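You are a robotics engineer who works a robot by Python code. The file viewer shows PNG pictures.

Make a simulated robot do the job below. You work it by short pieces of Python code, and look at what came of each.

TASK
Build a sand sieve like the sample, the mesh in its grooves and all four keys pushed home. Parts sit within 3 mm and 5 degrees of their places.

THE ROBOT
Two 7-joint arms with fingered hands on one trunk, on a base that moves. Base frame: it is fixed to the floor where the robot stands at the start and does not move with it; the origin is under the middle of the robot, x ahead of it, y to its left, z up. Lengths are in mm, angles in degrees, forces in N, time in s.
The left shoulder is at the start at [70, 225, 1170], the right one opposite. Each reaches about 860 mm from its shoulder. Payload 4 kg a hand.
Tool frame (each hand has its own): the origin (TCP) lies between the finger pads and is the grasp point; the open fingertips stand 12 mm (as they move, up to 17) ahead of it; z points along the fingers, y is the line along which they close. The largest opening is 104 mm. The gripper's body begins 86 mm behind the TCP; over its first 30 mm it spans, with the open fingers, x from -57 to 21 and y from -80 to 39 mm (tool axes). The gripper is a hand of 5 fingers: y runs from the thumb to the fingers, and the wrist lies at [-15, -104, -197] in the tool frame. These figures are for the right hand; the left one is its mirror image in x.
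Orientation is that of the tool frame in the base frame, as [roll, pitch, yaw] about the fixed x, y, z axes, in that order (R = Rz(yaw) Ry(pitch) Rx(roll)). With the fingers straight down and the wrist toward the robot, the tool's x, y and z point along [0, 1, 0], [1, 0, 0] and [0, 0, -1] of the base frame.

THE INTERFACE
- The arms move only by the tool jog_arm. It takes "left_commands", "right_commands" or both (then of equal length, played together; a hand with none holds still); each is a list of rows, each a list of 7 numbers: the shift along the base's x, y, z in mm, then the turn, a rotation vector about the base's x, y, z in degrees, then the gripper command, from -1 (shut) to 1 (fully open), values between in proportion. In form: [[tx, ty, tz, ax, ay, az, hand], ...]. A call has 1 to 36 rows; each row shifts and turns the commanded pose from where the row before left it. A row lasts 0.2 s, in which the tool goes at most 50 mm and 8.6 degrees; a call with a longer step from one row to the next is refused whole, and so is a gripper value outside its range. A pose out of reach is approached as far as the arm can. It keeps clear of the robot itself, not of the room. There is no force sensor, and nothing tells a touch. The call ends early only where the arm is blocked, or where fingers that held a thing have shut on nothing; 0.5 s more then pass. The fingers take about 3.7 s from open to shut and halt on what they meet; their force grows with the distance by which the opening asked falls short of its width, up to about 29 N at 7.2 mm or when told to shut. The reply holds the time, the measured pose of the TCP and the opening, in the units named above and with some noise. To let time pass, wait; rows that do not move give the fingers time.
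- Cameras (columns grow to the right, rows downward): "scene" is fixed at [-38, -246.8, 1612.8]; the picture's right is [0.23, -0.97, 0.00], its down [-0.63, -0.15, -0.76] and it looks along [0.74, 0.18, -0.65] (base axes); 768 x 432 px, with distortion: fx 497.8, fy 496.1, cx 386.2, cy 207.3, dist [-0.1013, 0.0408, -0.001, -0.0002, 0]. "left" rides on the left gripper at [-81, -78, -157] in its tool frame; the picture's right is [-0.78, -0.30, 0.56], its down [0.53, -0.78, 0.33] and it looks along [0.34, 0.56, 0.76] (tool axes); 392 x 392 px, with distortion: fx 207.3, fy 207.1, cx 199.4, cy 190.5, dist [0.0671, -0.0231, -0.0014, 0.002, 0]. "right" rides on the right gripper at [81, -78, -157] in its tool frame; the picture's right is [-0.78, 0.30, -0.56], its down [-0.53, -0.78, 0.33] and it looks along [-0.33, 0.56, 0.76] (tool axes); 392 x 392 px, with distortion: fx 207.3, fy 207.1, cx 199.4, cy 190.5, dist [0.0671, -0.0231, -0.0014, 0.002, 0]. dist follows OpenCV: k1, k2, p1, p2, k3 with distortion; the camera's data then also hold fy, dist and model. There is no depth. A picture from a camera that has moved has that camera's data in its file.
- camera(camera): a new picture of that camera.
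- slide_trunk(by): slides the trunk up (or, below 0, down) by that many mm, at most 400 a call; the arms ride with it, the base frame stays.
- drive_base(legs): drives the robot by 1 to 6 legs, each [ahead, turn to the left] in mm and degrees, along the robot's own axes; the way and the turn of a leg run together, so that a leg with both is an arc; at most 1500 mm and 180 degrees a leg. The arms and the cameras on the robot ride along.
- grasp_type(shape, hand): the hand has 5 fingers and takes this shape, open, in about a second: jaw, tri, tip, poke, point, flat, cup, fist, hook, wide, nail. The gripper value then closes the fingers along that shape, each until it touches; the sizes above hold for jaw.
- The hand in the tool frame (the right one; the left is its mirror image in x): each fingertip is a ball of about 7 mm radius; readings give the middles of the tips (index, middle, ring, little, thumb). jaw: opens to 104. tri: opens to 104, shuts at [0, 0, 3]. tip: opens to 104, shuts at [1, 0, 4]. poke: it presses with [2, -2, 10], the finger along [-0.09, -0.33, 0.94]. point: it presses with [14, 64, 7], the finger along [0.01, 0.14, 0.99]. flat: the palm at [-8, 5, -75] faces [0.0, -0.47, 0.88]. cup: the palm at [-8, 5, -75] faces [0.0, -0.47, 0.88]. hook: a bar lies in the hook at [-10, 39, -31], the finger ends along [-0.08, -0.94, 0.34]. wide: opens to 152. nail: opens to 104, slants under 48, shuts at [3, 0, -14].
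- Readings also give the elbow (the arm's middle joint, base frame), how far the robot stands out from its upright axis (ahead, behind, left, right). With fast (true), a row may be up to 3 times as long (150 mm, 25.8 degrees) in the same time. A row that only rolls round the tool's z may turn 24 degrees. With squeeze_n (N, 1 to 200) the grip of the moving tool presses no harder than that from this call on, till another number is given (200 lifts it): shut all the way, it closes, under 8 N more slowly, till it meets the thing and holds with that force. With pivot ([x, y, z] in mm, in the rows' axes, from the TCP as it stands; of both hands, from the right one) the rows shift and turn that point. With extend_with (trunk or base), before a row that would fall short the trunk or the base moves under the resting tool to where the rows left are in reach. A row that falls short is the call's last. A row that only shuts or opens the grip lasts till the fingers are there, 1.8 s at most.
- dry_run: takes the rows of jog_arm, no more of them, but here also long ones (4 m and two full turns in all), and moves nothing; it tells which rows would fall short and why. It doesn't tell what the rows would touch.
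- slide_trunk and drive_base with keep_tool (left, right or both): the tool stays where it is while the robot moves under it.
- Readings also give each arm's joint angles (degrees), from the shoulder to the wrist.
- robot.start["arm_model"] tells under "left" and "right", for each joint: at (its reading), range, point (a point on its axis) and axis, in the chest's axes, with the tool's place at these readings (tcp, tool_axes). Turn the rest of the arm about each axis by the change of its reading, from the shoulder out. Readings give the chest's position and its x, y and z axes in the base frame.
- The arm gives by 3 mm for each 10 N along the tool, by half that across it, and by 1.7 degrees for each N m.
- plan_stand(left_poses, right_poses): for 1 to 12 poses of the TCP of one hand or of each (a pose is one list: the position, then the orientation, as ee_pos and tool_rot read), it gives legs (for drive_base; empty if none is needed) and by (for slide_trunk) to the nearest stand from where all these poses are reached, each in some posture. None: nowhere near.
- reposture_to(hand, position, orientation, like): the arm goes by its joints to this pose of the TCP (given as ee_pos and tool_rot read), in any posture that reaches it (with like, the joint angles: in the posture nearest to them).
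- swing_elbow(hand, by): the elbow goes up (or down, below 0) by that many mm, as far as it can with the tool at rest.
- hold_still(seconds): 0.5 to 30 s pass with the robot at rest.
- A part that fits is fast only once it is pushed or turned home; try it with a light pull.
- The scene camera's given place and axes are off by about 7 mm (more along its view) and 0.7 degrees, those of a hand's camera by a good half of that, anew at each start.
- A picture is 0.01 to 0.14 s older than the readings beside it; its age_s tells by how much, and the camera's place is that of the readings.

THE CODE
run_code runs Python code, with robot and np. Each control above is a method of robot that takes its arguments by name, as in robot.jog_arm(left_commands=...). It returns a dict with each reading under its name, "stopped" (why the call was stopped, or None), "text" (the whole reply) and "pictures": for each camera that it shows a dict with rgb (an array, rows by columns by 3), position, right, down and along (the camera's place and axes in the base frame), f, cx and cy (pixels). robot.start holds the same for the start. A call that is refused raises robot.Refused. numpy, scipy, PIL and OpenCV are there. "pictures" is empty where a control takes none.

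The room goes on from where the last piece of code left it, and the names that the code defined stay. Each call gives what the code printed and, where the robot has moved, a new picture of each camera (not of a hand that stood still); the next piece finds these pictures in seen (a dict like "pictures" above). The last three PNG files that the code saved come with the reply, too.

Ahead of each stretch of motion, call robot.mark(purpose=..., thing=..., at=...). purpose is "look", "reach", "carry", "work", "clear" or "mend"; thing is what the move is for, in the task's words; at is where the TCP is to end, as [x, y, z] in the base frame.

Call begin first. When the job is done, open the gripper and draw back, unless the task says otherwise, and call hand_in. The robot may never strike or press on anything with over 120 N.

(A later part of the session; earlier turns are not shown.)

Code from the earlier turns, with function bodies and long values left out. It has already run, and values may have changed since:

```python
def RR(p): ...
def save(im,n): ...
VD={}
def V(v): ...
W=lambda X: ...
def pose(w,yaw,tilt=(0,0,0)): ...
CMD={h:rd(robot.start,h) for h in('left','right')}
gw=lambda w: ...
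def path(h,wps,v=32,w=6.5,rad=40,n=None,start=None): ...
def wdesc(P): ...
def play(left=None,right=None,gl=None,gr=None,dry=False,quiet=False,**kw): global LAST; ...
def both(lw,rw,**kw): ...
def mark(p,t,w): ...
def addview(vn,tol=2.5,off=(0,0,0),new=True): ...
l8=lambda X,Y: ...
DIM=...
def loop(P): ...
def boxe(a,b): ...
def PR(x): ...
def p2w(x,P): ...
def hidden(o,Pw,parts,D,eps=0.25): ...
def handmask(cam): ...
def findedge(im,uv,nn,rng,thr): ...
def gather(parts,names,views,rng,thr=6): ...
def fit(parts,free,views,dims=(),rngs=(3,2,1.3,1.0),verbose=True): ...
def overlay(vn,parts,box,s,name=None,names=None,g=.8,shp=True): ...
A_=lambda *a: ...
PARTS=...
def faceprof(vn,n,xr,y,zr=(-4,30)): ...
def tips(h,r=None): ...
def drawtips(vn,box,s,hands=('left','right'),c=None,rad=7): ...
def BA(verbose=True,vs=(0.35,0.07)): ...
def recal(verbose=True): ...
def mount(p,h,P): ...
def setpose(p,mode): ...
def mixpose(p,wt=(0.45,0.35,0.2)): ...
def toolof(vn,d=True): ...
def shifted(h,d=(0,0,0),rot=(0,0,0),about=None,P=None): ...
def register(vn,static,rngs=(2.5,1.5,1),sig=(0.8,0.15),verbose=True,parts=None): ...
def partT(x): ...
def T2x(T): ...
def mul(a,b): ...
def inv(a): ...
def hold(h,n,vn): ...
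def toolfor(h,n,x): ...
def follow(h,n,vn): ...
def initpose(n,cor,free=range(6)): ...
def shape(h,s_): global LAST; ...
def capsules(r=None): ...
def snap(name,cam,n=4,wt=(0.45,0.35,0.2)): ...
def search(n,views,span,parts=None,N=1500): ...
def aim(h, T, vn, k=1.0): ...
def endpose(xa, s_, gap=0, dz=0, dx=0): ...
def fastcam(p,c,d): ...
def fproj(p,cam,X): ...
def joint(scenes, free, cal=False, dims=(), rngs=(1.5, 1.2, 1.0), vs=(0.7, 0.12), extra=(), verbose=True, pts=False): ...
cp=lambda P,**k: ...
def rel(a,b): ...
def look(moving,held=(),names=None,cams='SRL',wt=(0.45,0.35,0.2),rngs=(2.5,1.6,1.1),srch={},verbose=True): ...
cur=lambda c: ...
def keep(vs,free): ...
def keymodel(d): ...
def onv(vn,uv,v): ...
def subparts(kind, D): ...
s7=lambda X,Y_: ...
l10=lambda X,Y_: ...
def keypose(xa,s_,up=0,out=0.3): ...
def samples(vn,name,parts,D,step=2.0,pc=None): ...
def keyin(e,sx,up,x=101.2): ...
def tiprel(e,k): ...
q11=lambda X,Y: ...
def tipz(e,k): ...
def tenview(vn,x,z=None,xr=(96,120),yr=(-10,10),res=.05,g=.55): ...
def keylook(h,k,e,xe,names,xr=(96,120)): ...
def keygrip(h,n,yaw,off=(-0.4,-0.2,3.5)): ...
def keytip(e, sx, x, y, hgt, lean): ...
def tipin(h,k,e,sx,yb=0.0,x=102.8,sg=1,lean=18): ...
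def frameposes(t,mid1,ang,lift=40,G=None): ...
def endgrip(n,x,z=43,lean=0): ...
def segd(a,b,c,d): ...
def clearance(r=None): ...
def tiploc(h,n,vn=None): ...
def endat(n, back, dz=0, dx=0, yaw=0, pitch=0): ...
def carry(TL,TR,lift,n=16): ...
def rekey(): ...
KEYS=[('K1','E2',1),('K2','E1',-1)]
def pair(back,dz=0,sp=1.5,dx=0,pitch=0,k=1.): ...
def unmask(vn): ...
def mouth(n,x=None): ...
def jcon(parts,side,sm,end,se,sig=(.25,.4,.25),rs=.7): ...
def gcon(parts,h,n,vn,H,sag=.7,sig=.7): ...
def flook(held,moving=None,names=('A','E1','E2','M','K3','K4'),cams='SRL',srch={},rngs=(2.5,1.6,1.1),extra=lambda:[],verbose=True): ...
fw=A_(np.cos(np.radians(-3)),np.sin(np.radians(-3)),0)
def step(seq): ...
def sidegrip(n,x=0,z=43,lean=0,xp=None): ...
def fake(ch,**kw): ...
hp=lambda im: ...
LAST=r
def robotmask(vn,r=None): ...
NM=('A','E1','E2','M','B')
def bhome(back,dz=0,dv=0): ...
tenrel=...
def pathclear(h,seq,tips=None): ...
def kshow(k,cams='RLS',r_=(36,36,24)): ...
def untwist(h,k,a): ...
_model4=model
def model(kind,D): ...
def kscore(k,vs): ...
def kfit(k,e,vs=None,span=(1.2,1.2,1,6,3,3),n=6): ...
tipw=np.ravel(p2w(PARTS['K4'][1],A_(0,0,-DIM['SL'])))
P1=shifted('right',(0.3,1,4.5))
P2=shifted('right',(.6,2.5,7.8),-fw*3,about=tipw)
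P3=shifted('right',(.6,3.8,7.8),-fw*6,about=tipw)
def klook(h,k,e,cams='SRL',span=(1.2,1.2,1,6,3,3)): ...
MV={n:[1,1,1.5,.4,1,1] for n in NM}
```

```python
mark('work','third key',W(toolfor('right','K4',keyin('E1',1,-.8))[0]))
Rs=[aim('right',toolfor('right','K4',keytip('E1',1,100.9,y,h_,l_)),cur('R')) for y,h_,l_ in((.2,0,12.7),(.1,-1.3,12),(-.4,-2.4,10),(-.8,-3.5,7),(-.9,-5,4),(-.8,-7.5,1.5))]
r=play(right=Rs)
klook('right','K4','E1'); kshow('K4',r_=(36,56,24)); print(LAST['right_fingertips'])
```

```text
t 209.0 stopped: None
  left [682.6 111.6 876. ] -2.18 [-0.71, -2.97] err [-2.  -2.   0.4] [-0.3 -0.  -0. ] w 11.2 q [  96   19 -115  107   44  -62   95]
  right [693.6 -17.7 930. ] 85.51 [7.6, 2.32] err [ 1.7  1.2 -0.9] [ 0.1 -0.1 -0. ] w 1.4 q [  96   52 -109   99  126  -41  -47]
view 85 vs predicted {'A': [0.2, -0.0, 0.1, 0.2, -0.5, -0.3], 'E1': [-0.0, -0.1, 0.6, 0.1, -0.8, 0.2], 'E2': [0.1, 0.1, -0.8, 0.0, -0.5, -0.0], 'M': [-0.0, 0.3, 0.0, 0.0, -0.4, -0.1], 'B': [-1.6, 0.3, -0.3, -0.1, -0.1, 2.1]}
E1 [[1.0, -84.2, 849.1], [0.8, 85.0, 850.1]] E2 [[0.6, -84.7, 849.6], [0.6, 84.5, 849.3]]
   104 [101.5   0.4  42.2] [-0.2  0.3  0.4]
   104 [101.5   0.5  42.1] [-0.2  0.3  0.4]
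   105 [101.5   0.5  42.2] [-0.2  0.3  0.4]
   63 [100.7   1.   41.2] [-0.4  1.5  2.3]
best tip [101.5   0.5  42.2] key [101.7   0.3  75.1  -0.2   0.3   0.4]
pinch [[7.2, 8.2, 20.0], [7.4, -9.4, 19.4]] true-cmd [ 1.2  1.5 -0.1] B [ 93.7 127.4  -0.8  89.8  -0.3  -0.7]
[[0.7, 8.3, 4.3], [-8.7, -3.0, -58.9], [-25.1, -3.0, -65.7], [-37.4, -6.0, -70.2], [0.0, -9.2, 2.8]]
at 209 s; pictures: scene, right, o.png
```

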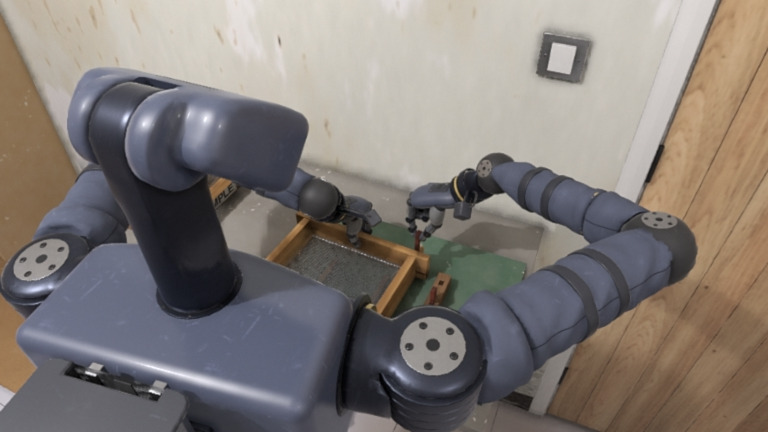

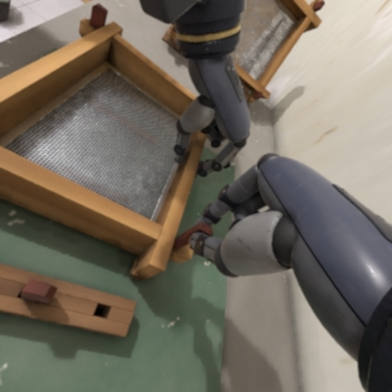

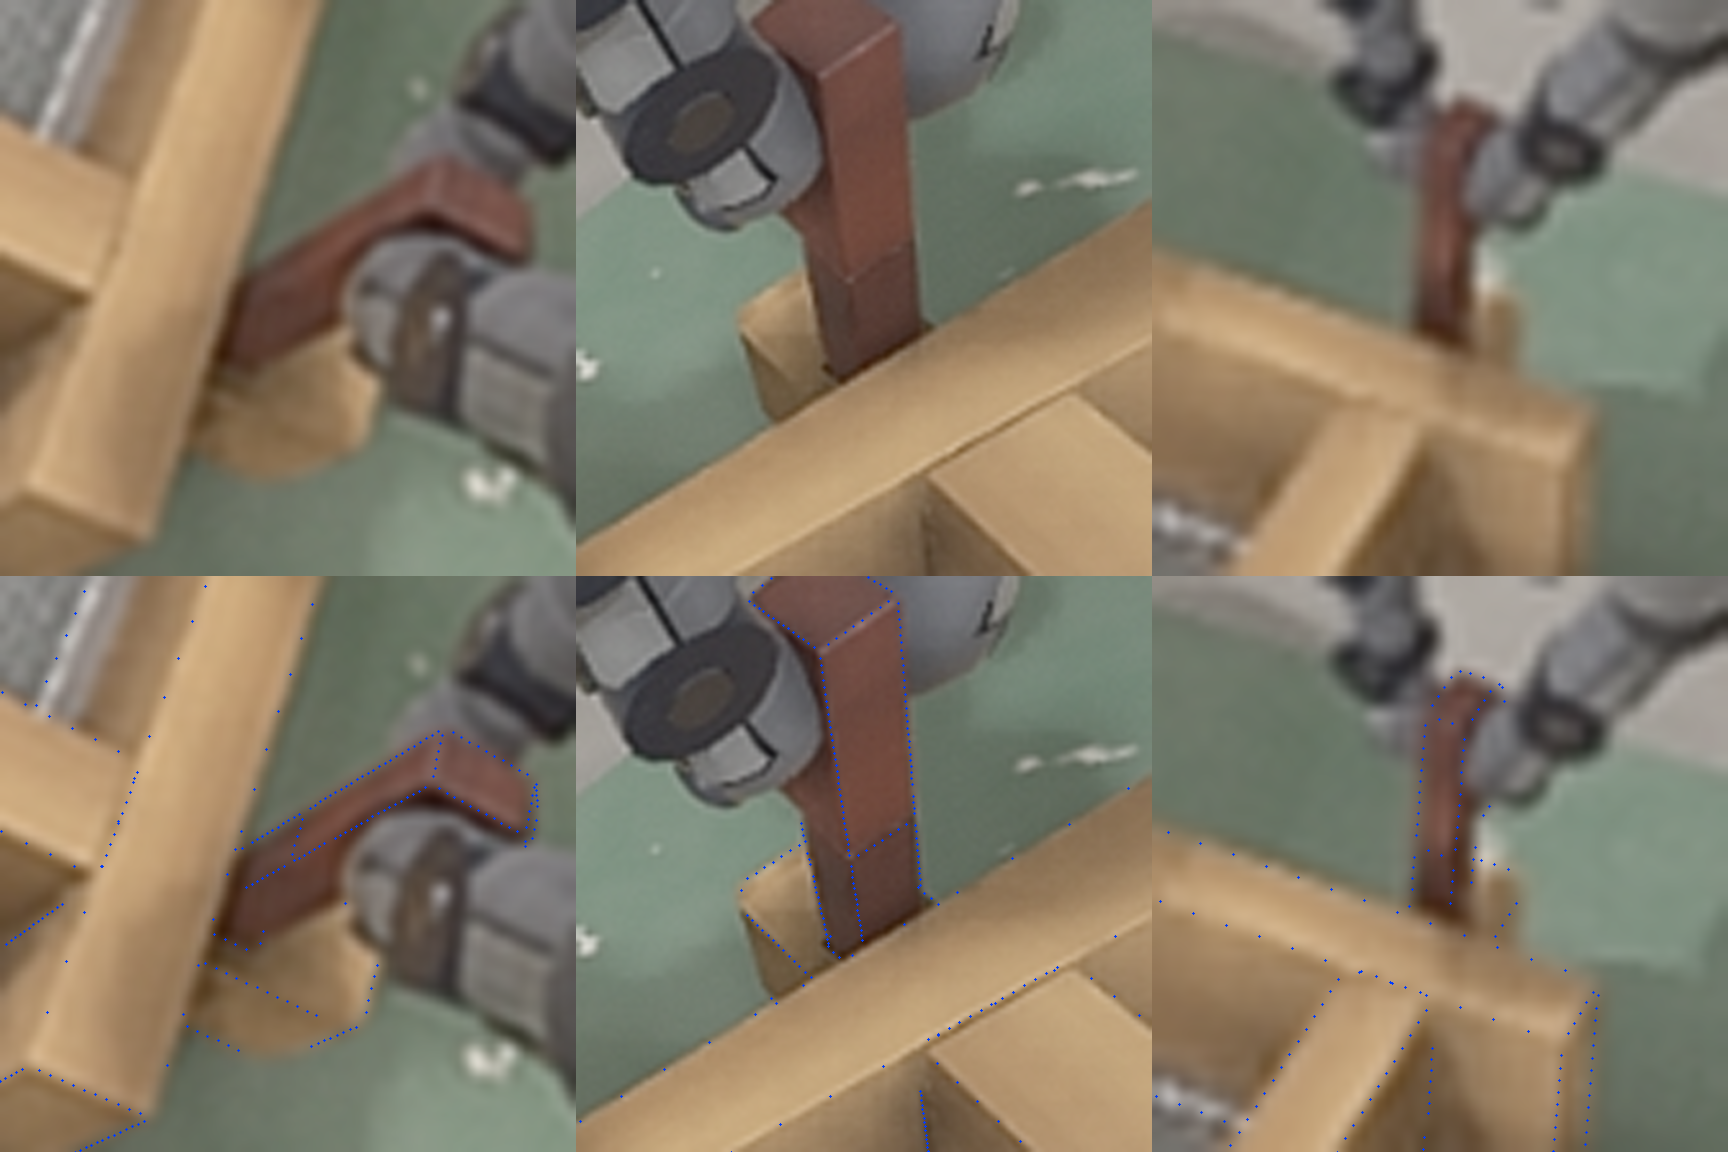

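```python
r=play(right=[shifted('right',(-.5*min(1,z/20),-.2,-z)) for z in(3,9,16,22,26,29,31)])
klook('right','K4','E1',span=(1,1,1.5,3,2,2)); kshow('K4',r_=(36,56,24)); print(LAST['right_fingertips'])
```

```text
t 210.9 stopped: None
  left [681.9 111.5 876.3] -2.18 [-0.71, -2.97] err [-2.7 -2.1  0.7] [-0.3 -0.  -0. ] w 11.2 q [  95   19 -115  107   44  -62   95]
  right [693.9 -18.4 902.8] 85.42 [7.69, 2.2] err [2.6 0.8 2.9] [ 0.2 -0.2 -0.1] w 2.0 q [  93   51 -109   98  126  -39  -50]
view 86 vs predicted {'A': [-0.2, 0.0, -0.2, -0.0, 0.3, -0.0], 'E1': [-0.6, 0.0, -0.7, 0.1, 0.3, -0.1], 'E2': [-0.5, -0.1, 0.3, 0.1, 0.1, 0.1], 'M': [-0.1, -0.0, 0.0, 0.2, 0.0, 0.3], 'B': [-0.4, 0.1, -0.1, 0.2, 0.1, 0.2]}
E1 [[0.7, -83.2, 848.6], [1.1, 86.0, 849.2]] E2 [[0.3, -84.9, 849.8], [0.8, 84.3, 849.8]]
   36 [106.4  -1.8  13.6] [-2.1 -1.2 -2.4]
   34 [106.6  -1.1  13.6] [-1.9 -0.6 -2.6]
   37 [106.2  -1.6  13.7] [-2.  -1.  -2.2]
   36 [106.5  -1.9  13.7] [-2.1 -1.3 -2.4]
best tip [106.2  -1.6  13.7] key [105.   -1.   46.7  -2.   -1.   -2.2]
pinch [[5.3, 9.0, 21.5], [4.7, -8.6, 20.8]] true-cmd [1.4 1.6 3.5] B [ 94.  127.4  -1.   89.9  -0.5  -0.3]
[[0.7, 8.3, 4.3], [-8.7, -3.0, -58.9], [-25.1, -3.0, -65.7], [-37.4, -6.0, -70.2], [1.3, -9.2, 2.7]]
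at 211 s; pictures: scene, right, o.png
```

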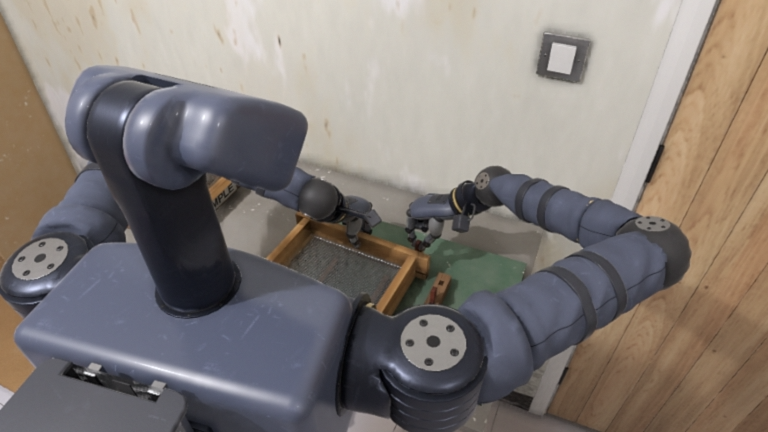

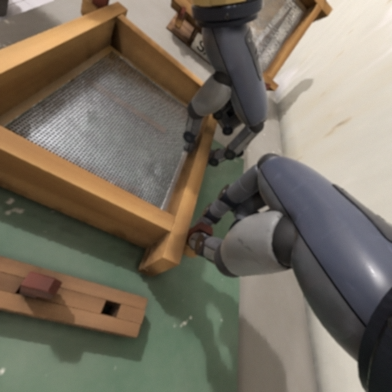

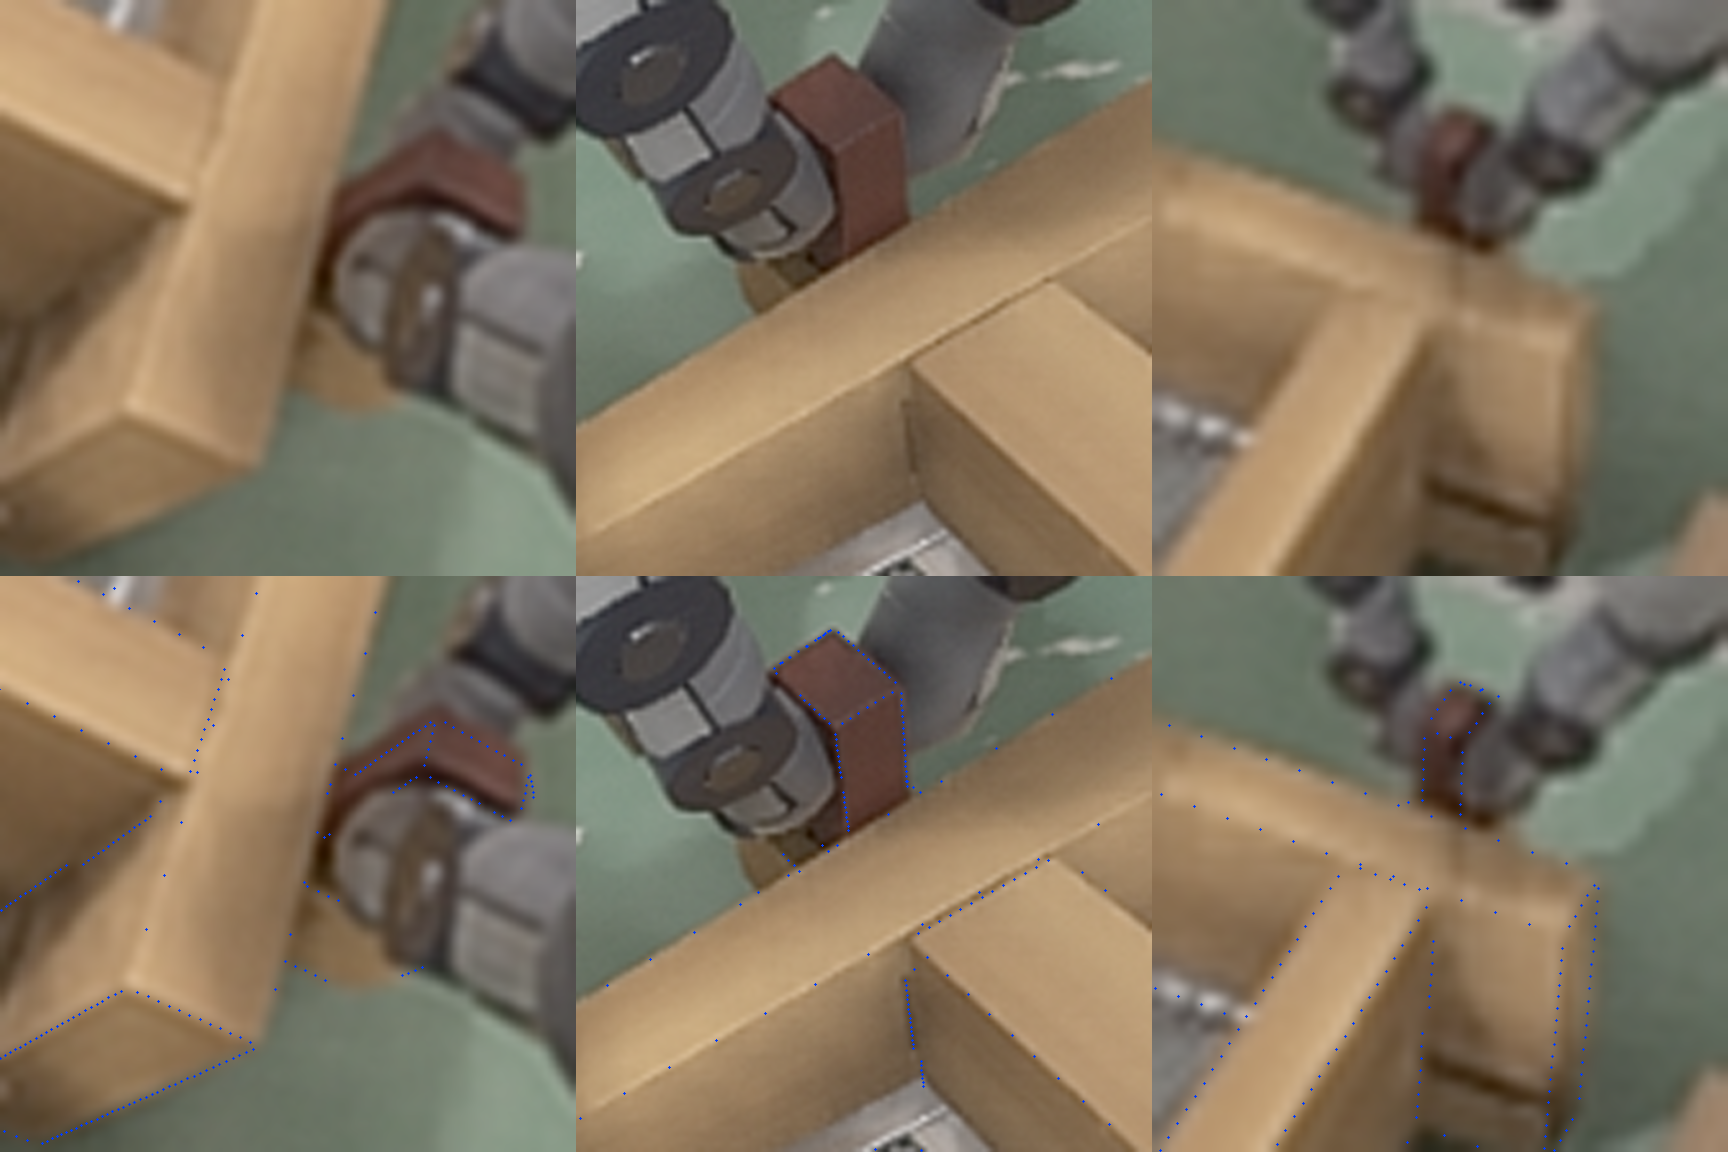

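```python
PARTS['K4'][1][:]=keyin('E1',1,.5); kfit('K4','E1',span=(.5,.5,.8,2,1,1),n=4); kshow('K4',r_=(36,56,24)); print(tiploc('right','K4')[[0,2]])
```

```text
37 [106.1  -1.6  13.7] [-2.  -1.  -2.1]
   27 [100.1   0.4  14.6] [-0.4  0.8  3.7]
   61 [104.8  -0.7  15.4] [-1.6 -0.8 -2.3]
   37 [106.2  -1.5  13.7] [-2.1 -1.  -2.2]
best tip [104.8  -0.7  15.4] key [103.5  -0.2  48.3  -1.6  -0.8  -2.3]
[[ 6.8  8.3 19.8]
 [ 6.1 -9.2 19.1]]
at 211 s; pictures: o.png
```

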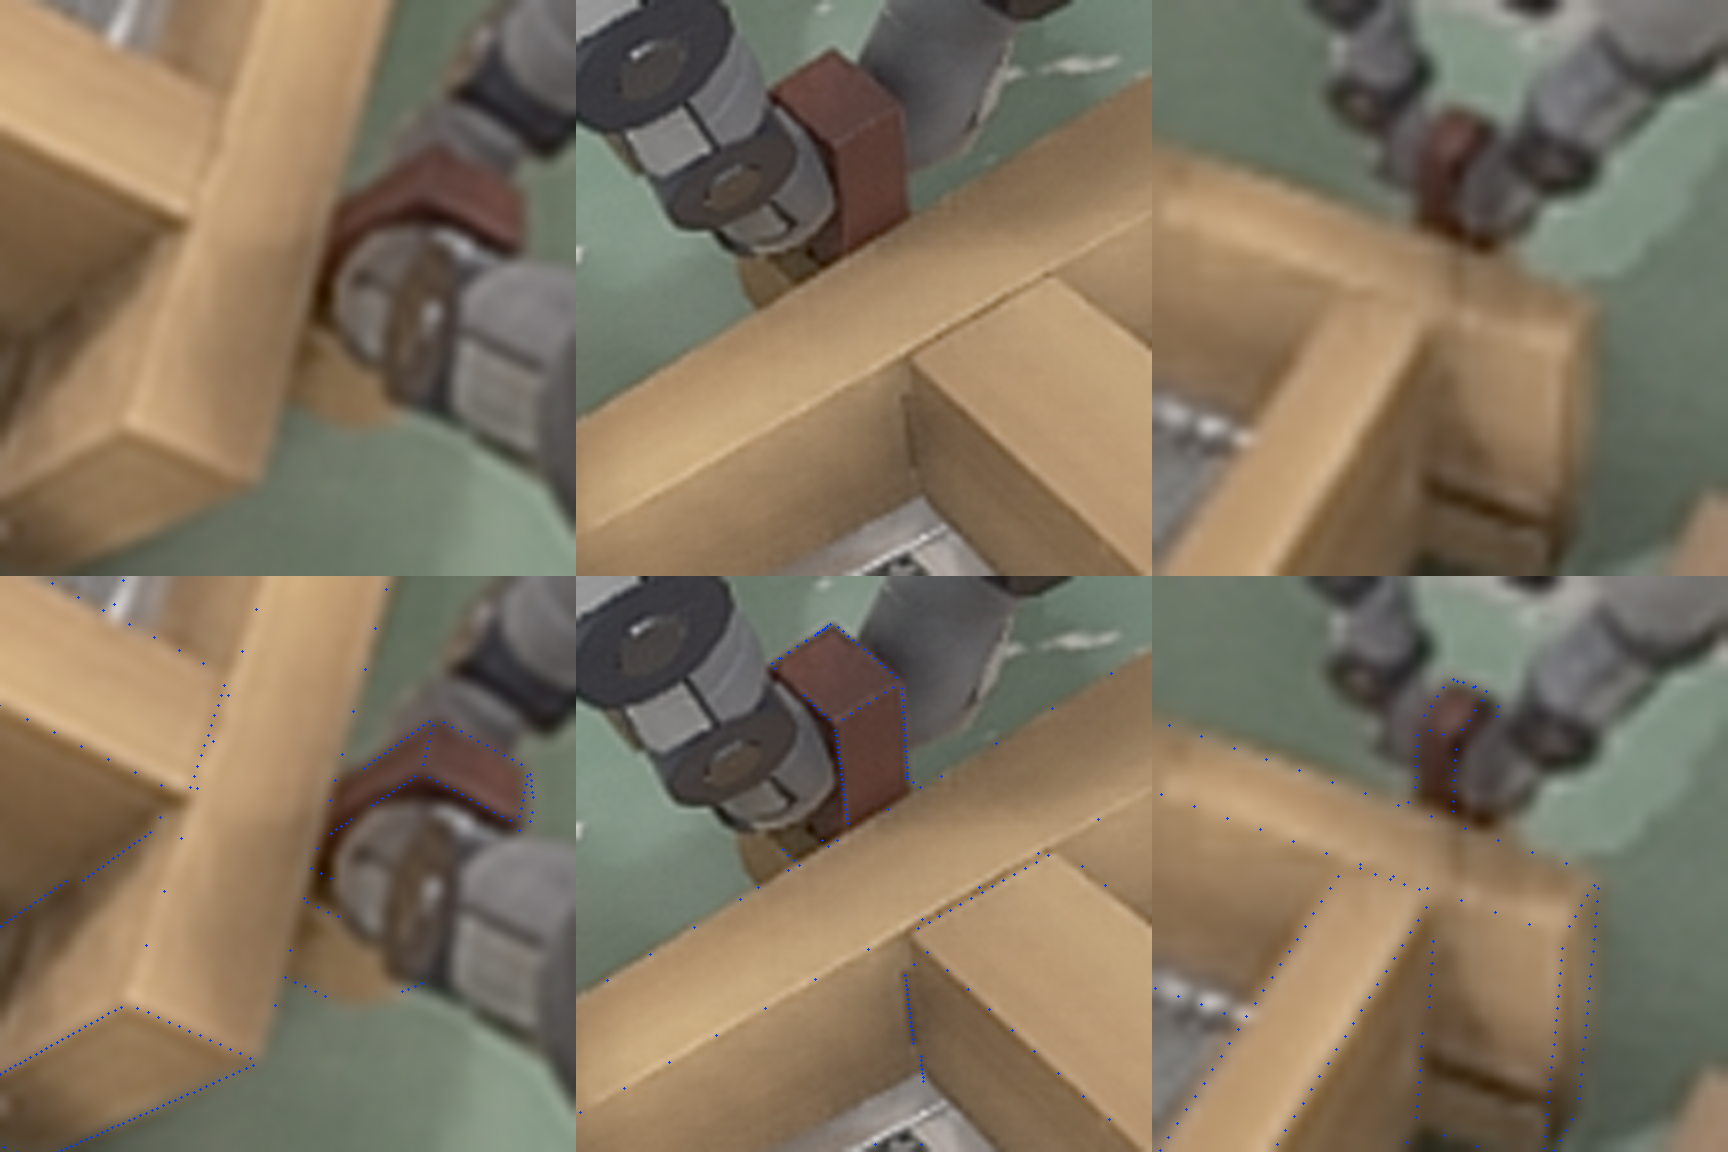

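```python
PARTS['K4'][1][:]=(PARTS['K4'][1]+keyin('E1',1,.2))/2; hold('right','K4',cur('R')); PH=CMD['right']
r=play(right=[shifted('right',(0,0,z)) for z in(3,6,8)])
klook('right','K4','E1',span=(.7,.7,1,2,1.5,1.5))
save(np.hstack([overlay(v,PARTS,(280,70,380,190),7,names=[],g=.6) for v in('L86',cur('L'))]),'o.png')
```

```text
t 211.8 stopped: None
  left [682.4 111.3 876.4] -2.28 [-0.72, -2.97] err [-2.1 -2.3  0.8] [-0.3 -0.  -0.1] w 11.2 q [  95   19 -115  107   44  -62   95]
  right [692.1 -18.8 908.2] 85.4 [7.62, 2.51] err [0.7 0.4 0.3] [ 0.1  0.1 -0.1] w 2.0 q [  93   51 -109   98  126  -40  -49]
view 87 vs predicted {'A': [-0.4, -0.6, 0.0, 0.1, -0.1, -0.0], 'E1': [0.0, -0.5, 0.7, 0.0, -0.1, -0.2], 'E2': [-0.5, -0.4, -0.2, 0.1, -0.1, 0.1], 'M': [-0.3, -0.2, 0.1, 0.1, -0.0, -0.2], 'B': [0.2, -0.3, 0.3, -0.0, -0.3, -0.1]}
E1 [[0.3, -83.2, 849.6], [0.8, 86.0, 849.6]] E2 [[0.1, -84.9, 849.5], [0.6, 84.3, 849.6]]
   64 [104.1  -0.8  17.9] [-1.3 -0.2 -2. ]
   65 [104.2  -0.8  17.9] [-1.2 -0.2 -2.1]
   62 [104.1  -0.9  17.8] [-1.4 -0.2 -1.9]
   32 [102.2  -0.6  16.8] [-1.4  0.6  1.2]
best tip [104.2  -0.8  17.9] key [103.   -0.7  50.8  -1.2  -0.2  -2.1]
pinch [[6.9, 8.2, 20.6], [7.0, -8.5, 19.8]] true-cmd [0.8 0.4 0.1] B [ 94.2 127.5  -1.7  89.9  -0.7  -0.2]
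at 212 s; pictures: scene, right, o.png
```

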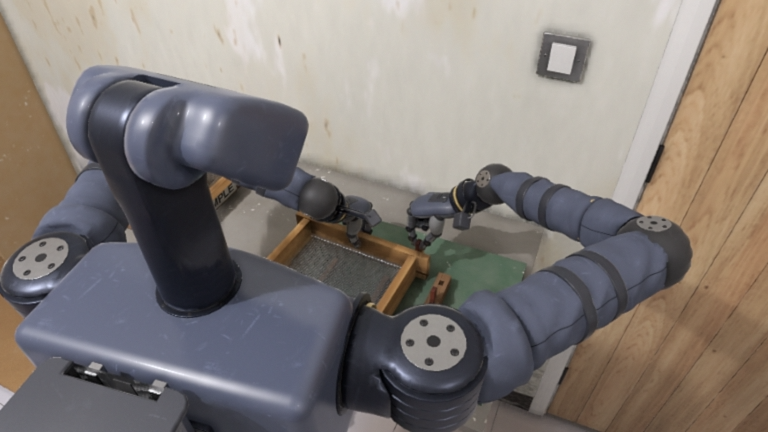

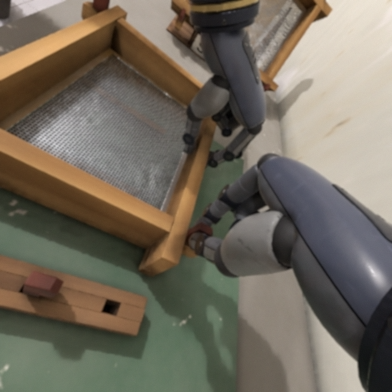

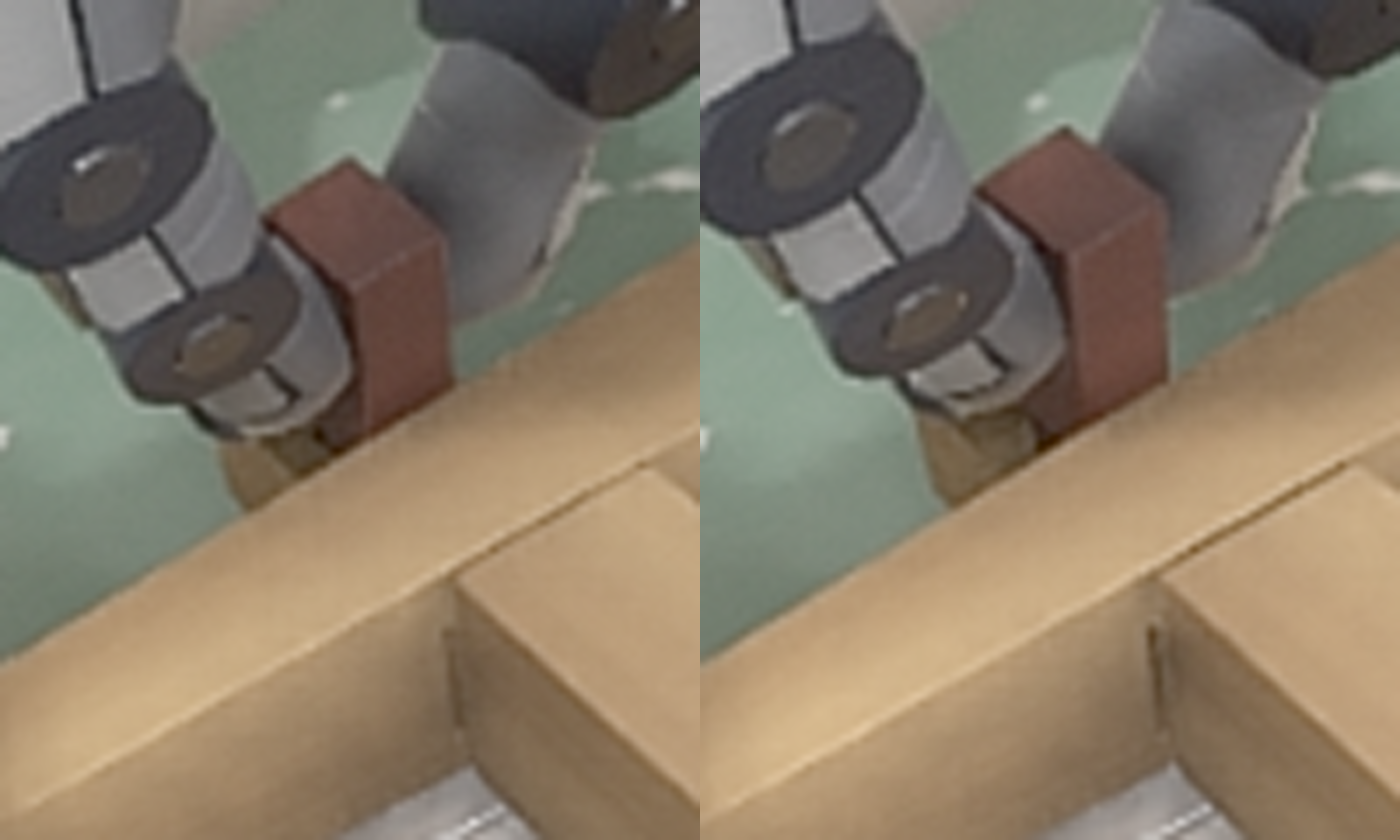

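```python
r=play(right=[shifted('right',(-.8,.2,z),P=PH) for z in(4,0,-1.8)])
mark('clear','third key',W(shifted('right',(0,0,40))[0]))
r=play([CMD['left']],[CMD['right']],gl=gw(28),gr=gw(23),quiet=True)
KEYS.append(('K4','E1',1))
G3=keygrip('right','K3',90,off=(.4,-1,3.5)); mark('reach','fourth key',W(G3[0]))
LV=pose((690,352,925),-3,(0,-3,0))
mv=both([shifted('left',(0,0,52)),shifted('left',(0,-60,4),P=LV),LV],[shifted('right',(0,0,40)),shifted('right',(15,10,52),P=G3),shifted('right',(0,0,32),P=G3)],v=28,rad=18)
r=play(**mv,dry=True)
if 'every row' in r['text']:
    r=play(**mv)
    MV={n:[2,2,1.5,.6,1,1] for n in NM}; MV['M']=[2,2,.3,.6,.2,.2]
    flook([],moving={**MV,'K3':[1,1,.5,2,2,2]},names=NM+('K3',),srch={n:[1,1,.5,.3,.2,.3] for n in('E1','E2','B')})
    print(tenrel(),rel('A','B'),tiploc('right','K3')[[0,2]])
    save(np.hstack([overlay(cur(v),PARTS,(0,0,392,392),2.3) for v in 'RL']),'o.png')
```

```text
t 212.7 stopped: None
  left [681.3 112.2 875.5] -2.19 [-0.61, -2.98] err [-3.2 -1.4 -0.1] [-0.2 -0.  -0. ] w 11.6 q [  95   19 -115  107   44  -62   95]
  right [691.2 -18.4 902.7] 85.3 [7.62, 2.49] err [0.6 0.5 4.6] [ 0.1  0.1 -0.2] w 2.4 q [  92   51 -109   98  126  -39  -50]
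13 every row is in reach
left fingertips at the last pose, as now bent (base frame): [[756.0, 214.0, 923.0], [760.0, 231.0, 923.0], [733.0, 254.0, 983.0], [735.0, 266.0, 988.0], [716.0, 233.0, 921.0]]
right fingertips at the last pose, as now bent (base frame): [[581.0, -165.0, 918.0], [585.0, -190.0, 971.0], [601.0, -195.0, 978.0], [613.0, -198.0, 985.0], [575.0, -204.0, 920.0]]
t 217.4 stopped: None
  left [686.4 349.9 926.3] -2.8 [-0.17, -3.4] err [-3.6 -2.1  1.3] [-0.2 -0.4  0.2] w 27.4 q [ 108   54 -123  109   57  -42   61]
  right [599.5 -83.  921.8] 90.3 [-0.1, 0.1] err [-0.4  1.2  0.6] [-0.1  0.1  0.3] w 20.5 q [ 105   66 -118  120  111  -43  -39]
S88/A:11,0.33 S88/E1:118,0.13 S88/E2:77,0.05 S88/M:70,0.40 S88/B:118,0.14 S88/K3:58,0.19 R88/A:172,0.18 R88/E1:138,0.18 R88/E2:106,0.21 R88/M:102,0.29 R88/B:60,0.12 R88/K3:91,0.14 L88/E2:96,0.14 L88/M:5,0.23 L88/B:89,0.14
A [495.05 117.96 832.96 -91.84   0.11  -1.19] +- [0.28 0.23 0.26 0.06 0.08 0.27]
E1 [583.35 -11.82 832.22  -1.9    1.33   0.31] +- [0.19 0.22 0.28 0.09 0.24 0.14]
E2 [591.98 242.56 833.13 178.16  -0.14   0.11] +- [0.17 0.16 0.21 0.07 0.14 0.09]
M [588.12 114.62 850.38  87.82   0.05  -0.03] +- [0.28 0.99 0.27 0.17 0.19 0.19]
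B [680.99 112.04 832.38  87.82   0.37   1.14] +- [0.27 0.13 0.26 0.08 0.1  0.24]
K3 [591.11 -85.03 865.05  -0.3    0.38   2.1 ] +- [0.43 0.29 0.42 0.79 0.55 0.99]
R88 VD [0.26 0.89 0.6 ] [-0.03 -0.    0.04] true-cmd [0.11 1.7  0.64]
L88 VD [-0.82 -1.04  0.06] [-0.06 -0.02  0.07] true-cmd [-2.99 -2.26  0.69]
view 88 vs predicted {'A': [-0.9, -1.8, -0.1, 0.7, 0.1, -0.2], 'E1': [0.9, -0.3, -0.9, 0.6, 0.6, 0.3], 'E2': [-2.6, -0.6, 0.1, 0.7, 0.2, 0.0], 'M': [-1.0, -0.6, -0.2, 0.2, 0.0, 0.1], 'B': [-1.2, 0.3, -0.7, 0.5, 0.4, 1.4], 'K3': [0.2, -0.0, -0.0, -0.1, -0.1, -0.2]}
E1 [[1.2, -84.7, 848.2], [0.4, 84.5, 849.2]] E2 [[0.8, -83.6, 849.5], [-0.2, 85.6, 849.8]]
{'E1': [0.2, -45.6, 0.3], 'E2': [0.4, -44.4, 0.3]} [ -0.1 186.   -4.4 179.7  -2.3   0.2] [[  6.8  22.   52.7]
 [  7.7 -15.5  53.7]]
at 217 s; pictures: scene, right, left, o.png
```

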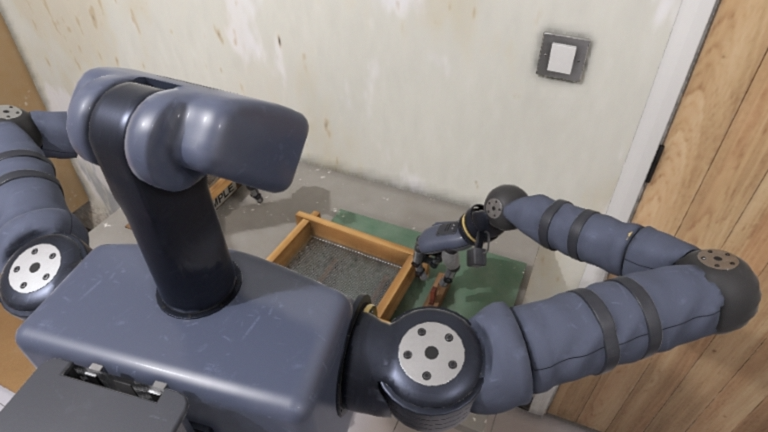

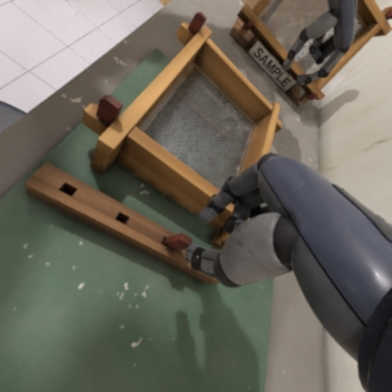

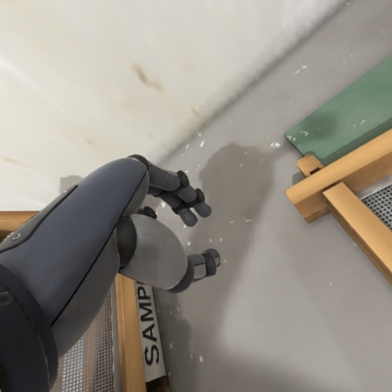

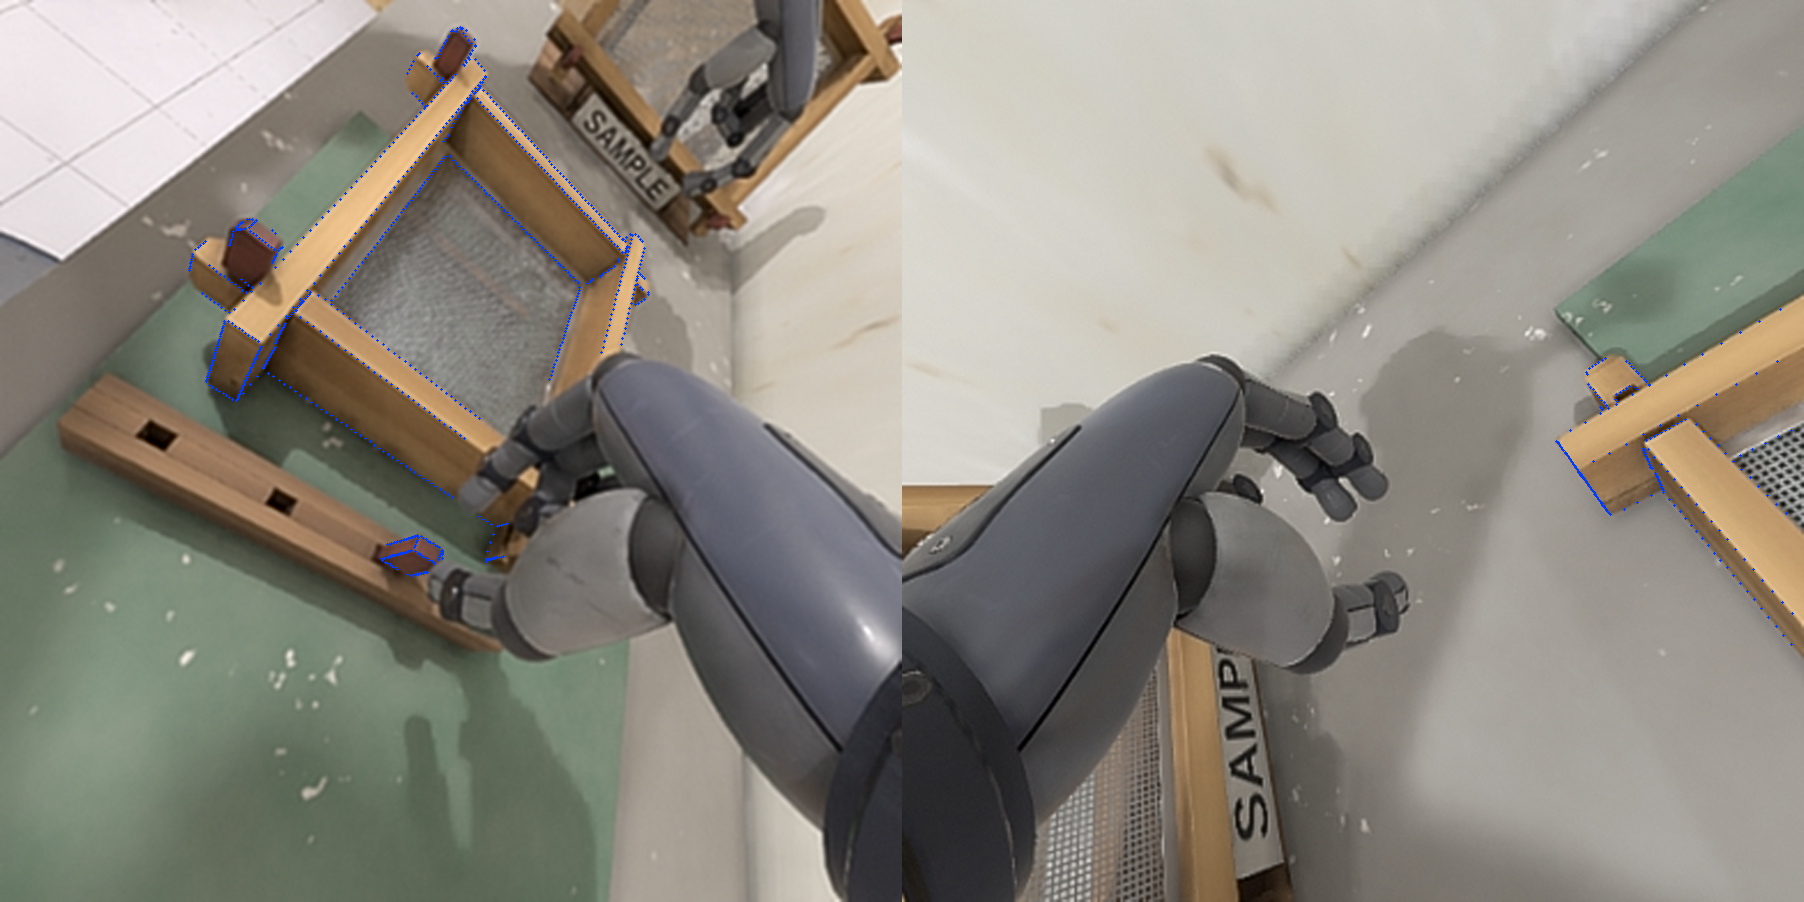

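```python
G3=keygrip('right','K3',90,off=(.6,-.6,3.5)); TR=aim('right',G3,cur('R'),.8)
r=play(right=path('right',[TR],v=14),quiet=True)
r=play(right=[CMD['right']],gr=-1,squeeze_n=14)
look({'K3':[1,1,.5,6,4,3]},names=['A','E1','B','K3'],cams='SR'); print(tiploc('right','K3')[[0,2]],LAST['right_fingertips'])
PARTS['K3']=('keyh',PARTS['K3'][1]); hold('right','K3',cur('R')); untwist('right','K3',PARTS['K3'][1][3])
pin=tiploc('right','K3')[[0,2]]
if np.abs(pin[:,0]-7.8).max()<4 and np.abs(pin[:,2]-21).max()<4:
    mark('carry','fourth key',W(toolfor('right','K3',keyin('E2',-1,-.8))[0]))
    TR=aim('right',toolfor('right','K3',keytip('E2',-1,107,0,16,-8)),cur('R'),.7); print(wdesc(TR))
    Rs=path('right',[shifted('right',(0,0,32))],n=4)
    Rs+=path('right',[shifted('right',(0,6,82)),shifted('right',(-4,-20,16),P=TR),TR],start=Rs[-1],v=34,rad=20)
    r=play(right=Rs,dry=True); print(pathclear('right',Rs))
    if 'every row' in r['text']:
        r=play(right=Rs); print(clearance())
        MV={n:[1,1,.7,.4,.4,.4] for n in NM}
        klook('right','K3','E2',span=(1.5,1.5,1,7,3,3)); kshow('K3',r_=(36,64,24)); print(LAST['right_fingertips'])
```

```text
t 220.2 stopped: None
  left [686.4 350.1 926.1] -2.8 [-0.07, -3.4] err [-3.6 -1.9  1.1] [-0.1 -0.4  0.2] w 27.4 q [ 108   54 -123  109   57  -42   61]
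  right [600.7 -86.8 889.6] 89.7 [0.0, 0.2] err [ 0.6 -0.8  0.9] [-0.1  0.2 -0.2] w 2.4 q [ 100   65 -118  119  109  -40  -41]
S89/A:5,0.46 S89/E1:126,0.15 S89/B:113,0.15 S89/K3:47,0.29 R89/A:174,0.22 R89/E1:130,0.17 R89/B:69,0.15 R89/K3:87,0.27
K3 [591.53 -85.   865.3   -0.88   0.38   3.71] +- [0.45 0.33 0.41 1.51 0.69 1.09]
R89 VD [0.09 0.31 0.1 ] [-0.09  0.09 -0.07] true-cmd [ 0.13 -0.03  0.37]
view 89 vs predicted {'K3': [0.4, 0.0, 0.3, -0.6, -0.0, 1.6]}
[[ 6.1  6.5 19.3]
 [ 8.  -7.9 21.1]] [[1.4, 7.3, 4.9], [-8.1, -3.0, -52.3], [-24.5, -6.6, -60.3], [-36.0, -8.0, -65.6], [-0.5, -7.1, 3.3]]
(array([706.5, 246.5, 955.3]), np.float64(88.21), [-8.59, -3.34])
18 every row is in reach
right fingertips at the last pose, as now bent (base frame): [[740.0, 130.0, 951.0], [745.0, 127.0, 1009.0], [760.0, 121.0, 1018.0], [771.0, 119.0, 1025.0], [738.0, 115.0, 955.0]]
[318, 315, 312, 310, 305, 296, 270, 240, 211, 183, 155, 127, 103, 83, 68, 57, 39, 31]
t 224.3 stopped: None
  left [686.4 350.2 926. ] -2.8 [-0.07, -3.4] err [-3.6 -1.8  1. ] [-0.1 -0.4  0.2] w 27.4 q [ 108   54 -123  109   57  -42   61]
  right [707.5 246.7 955.2] 88.05 [-8.5, -3.12] err [ 1.   0.2 -0.1] [ 0.1  0.2 -0.2] w 2.3 q [ 100    0 -108   63  115  -50  -23]
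{('hand', 'hand'): 31, ('hand', 'cam'): 126, ('hand', 'arm'): 152, ('cam', 'hand'): 67, ('cam', 'cam'): 40, ('cam', 'arm'): 97, ('arm', 'hand'): 109, ('arm', 'cam'): 108, ('arm', 'arm'): 145}
view 90 vs predicted {'A': [1.0, 0.1, -0.0, 0.3, -0.3, 0.4], 'E1': [1.1, -0.2, -0.2, -0.0, -0.3, 0.5], 'E2': [0.2, 0.1, -0.5, -0.1, -0.2, -0.2], 'M': [0.6, -1.1, -0.7, 0.2, -0.1, 0.3], 'B': [0.6, 0.2, -0.6, 0.2, 0.2, -0.2]}
E1 [[1.9, -84.9, 847.3], [1.6, 84.3, 849.7]] E2 [[1.6, -83.5, 849.3], [1.4, 85.7, 849.0]]
   107 [-106.9    3.1   66.5] [-176.5    9.6    0.3]
   62 [-110.    -3.    64.4] [135.9  10.5   0. ]
   104 [-106.8    3.1   66.5] [-176.5    9.6    0.2]
   105 [-106.9    3.1   66.5] [-176.5    9.6    0.2]
best tip [-106.9    3.1   66.5] key [-106.7   -2.4   99.1 -176.5    9.6    0.3]
pinch [[7.6, 6.9, 18.9], [6.8, -9.9, 21.2]] true-cmd [ 0.4 -0.7 -0. ] B [-93.8 127.3  -1.8 -90.1  -0.8  -1.1]
[[1.4, 7.3, 4.9], [-7.5, -1.6, -57.3], [-24.7, -4.1, -65.7], [-37.2, -5.8, -70.5], [0.9, -9.5, 2.2]]
at 224 s; pictures: scene, right, o.png
```

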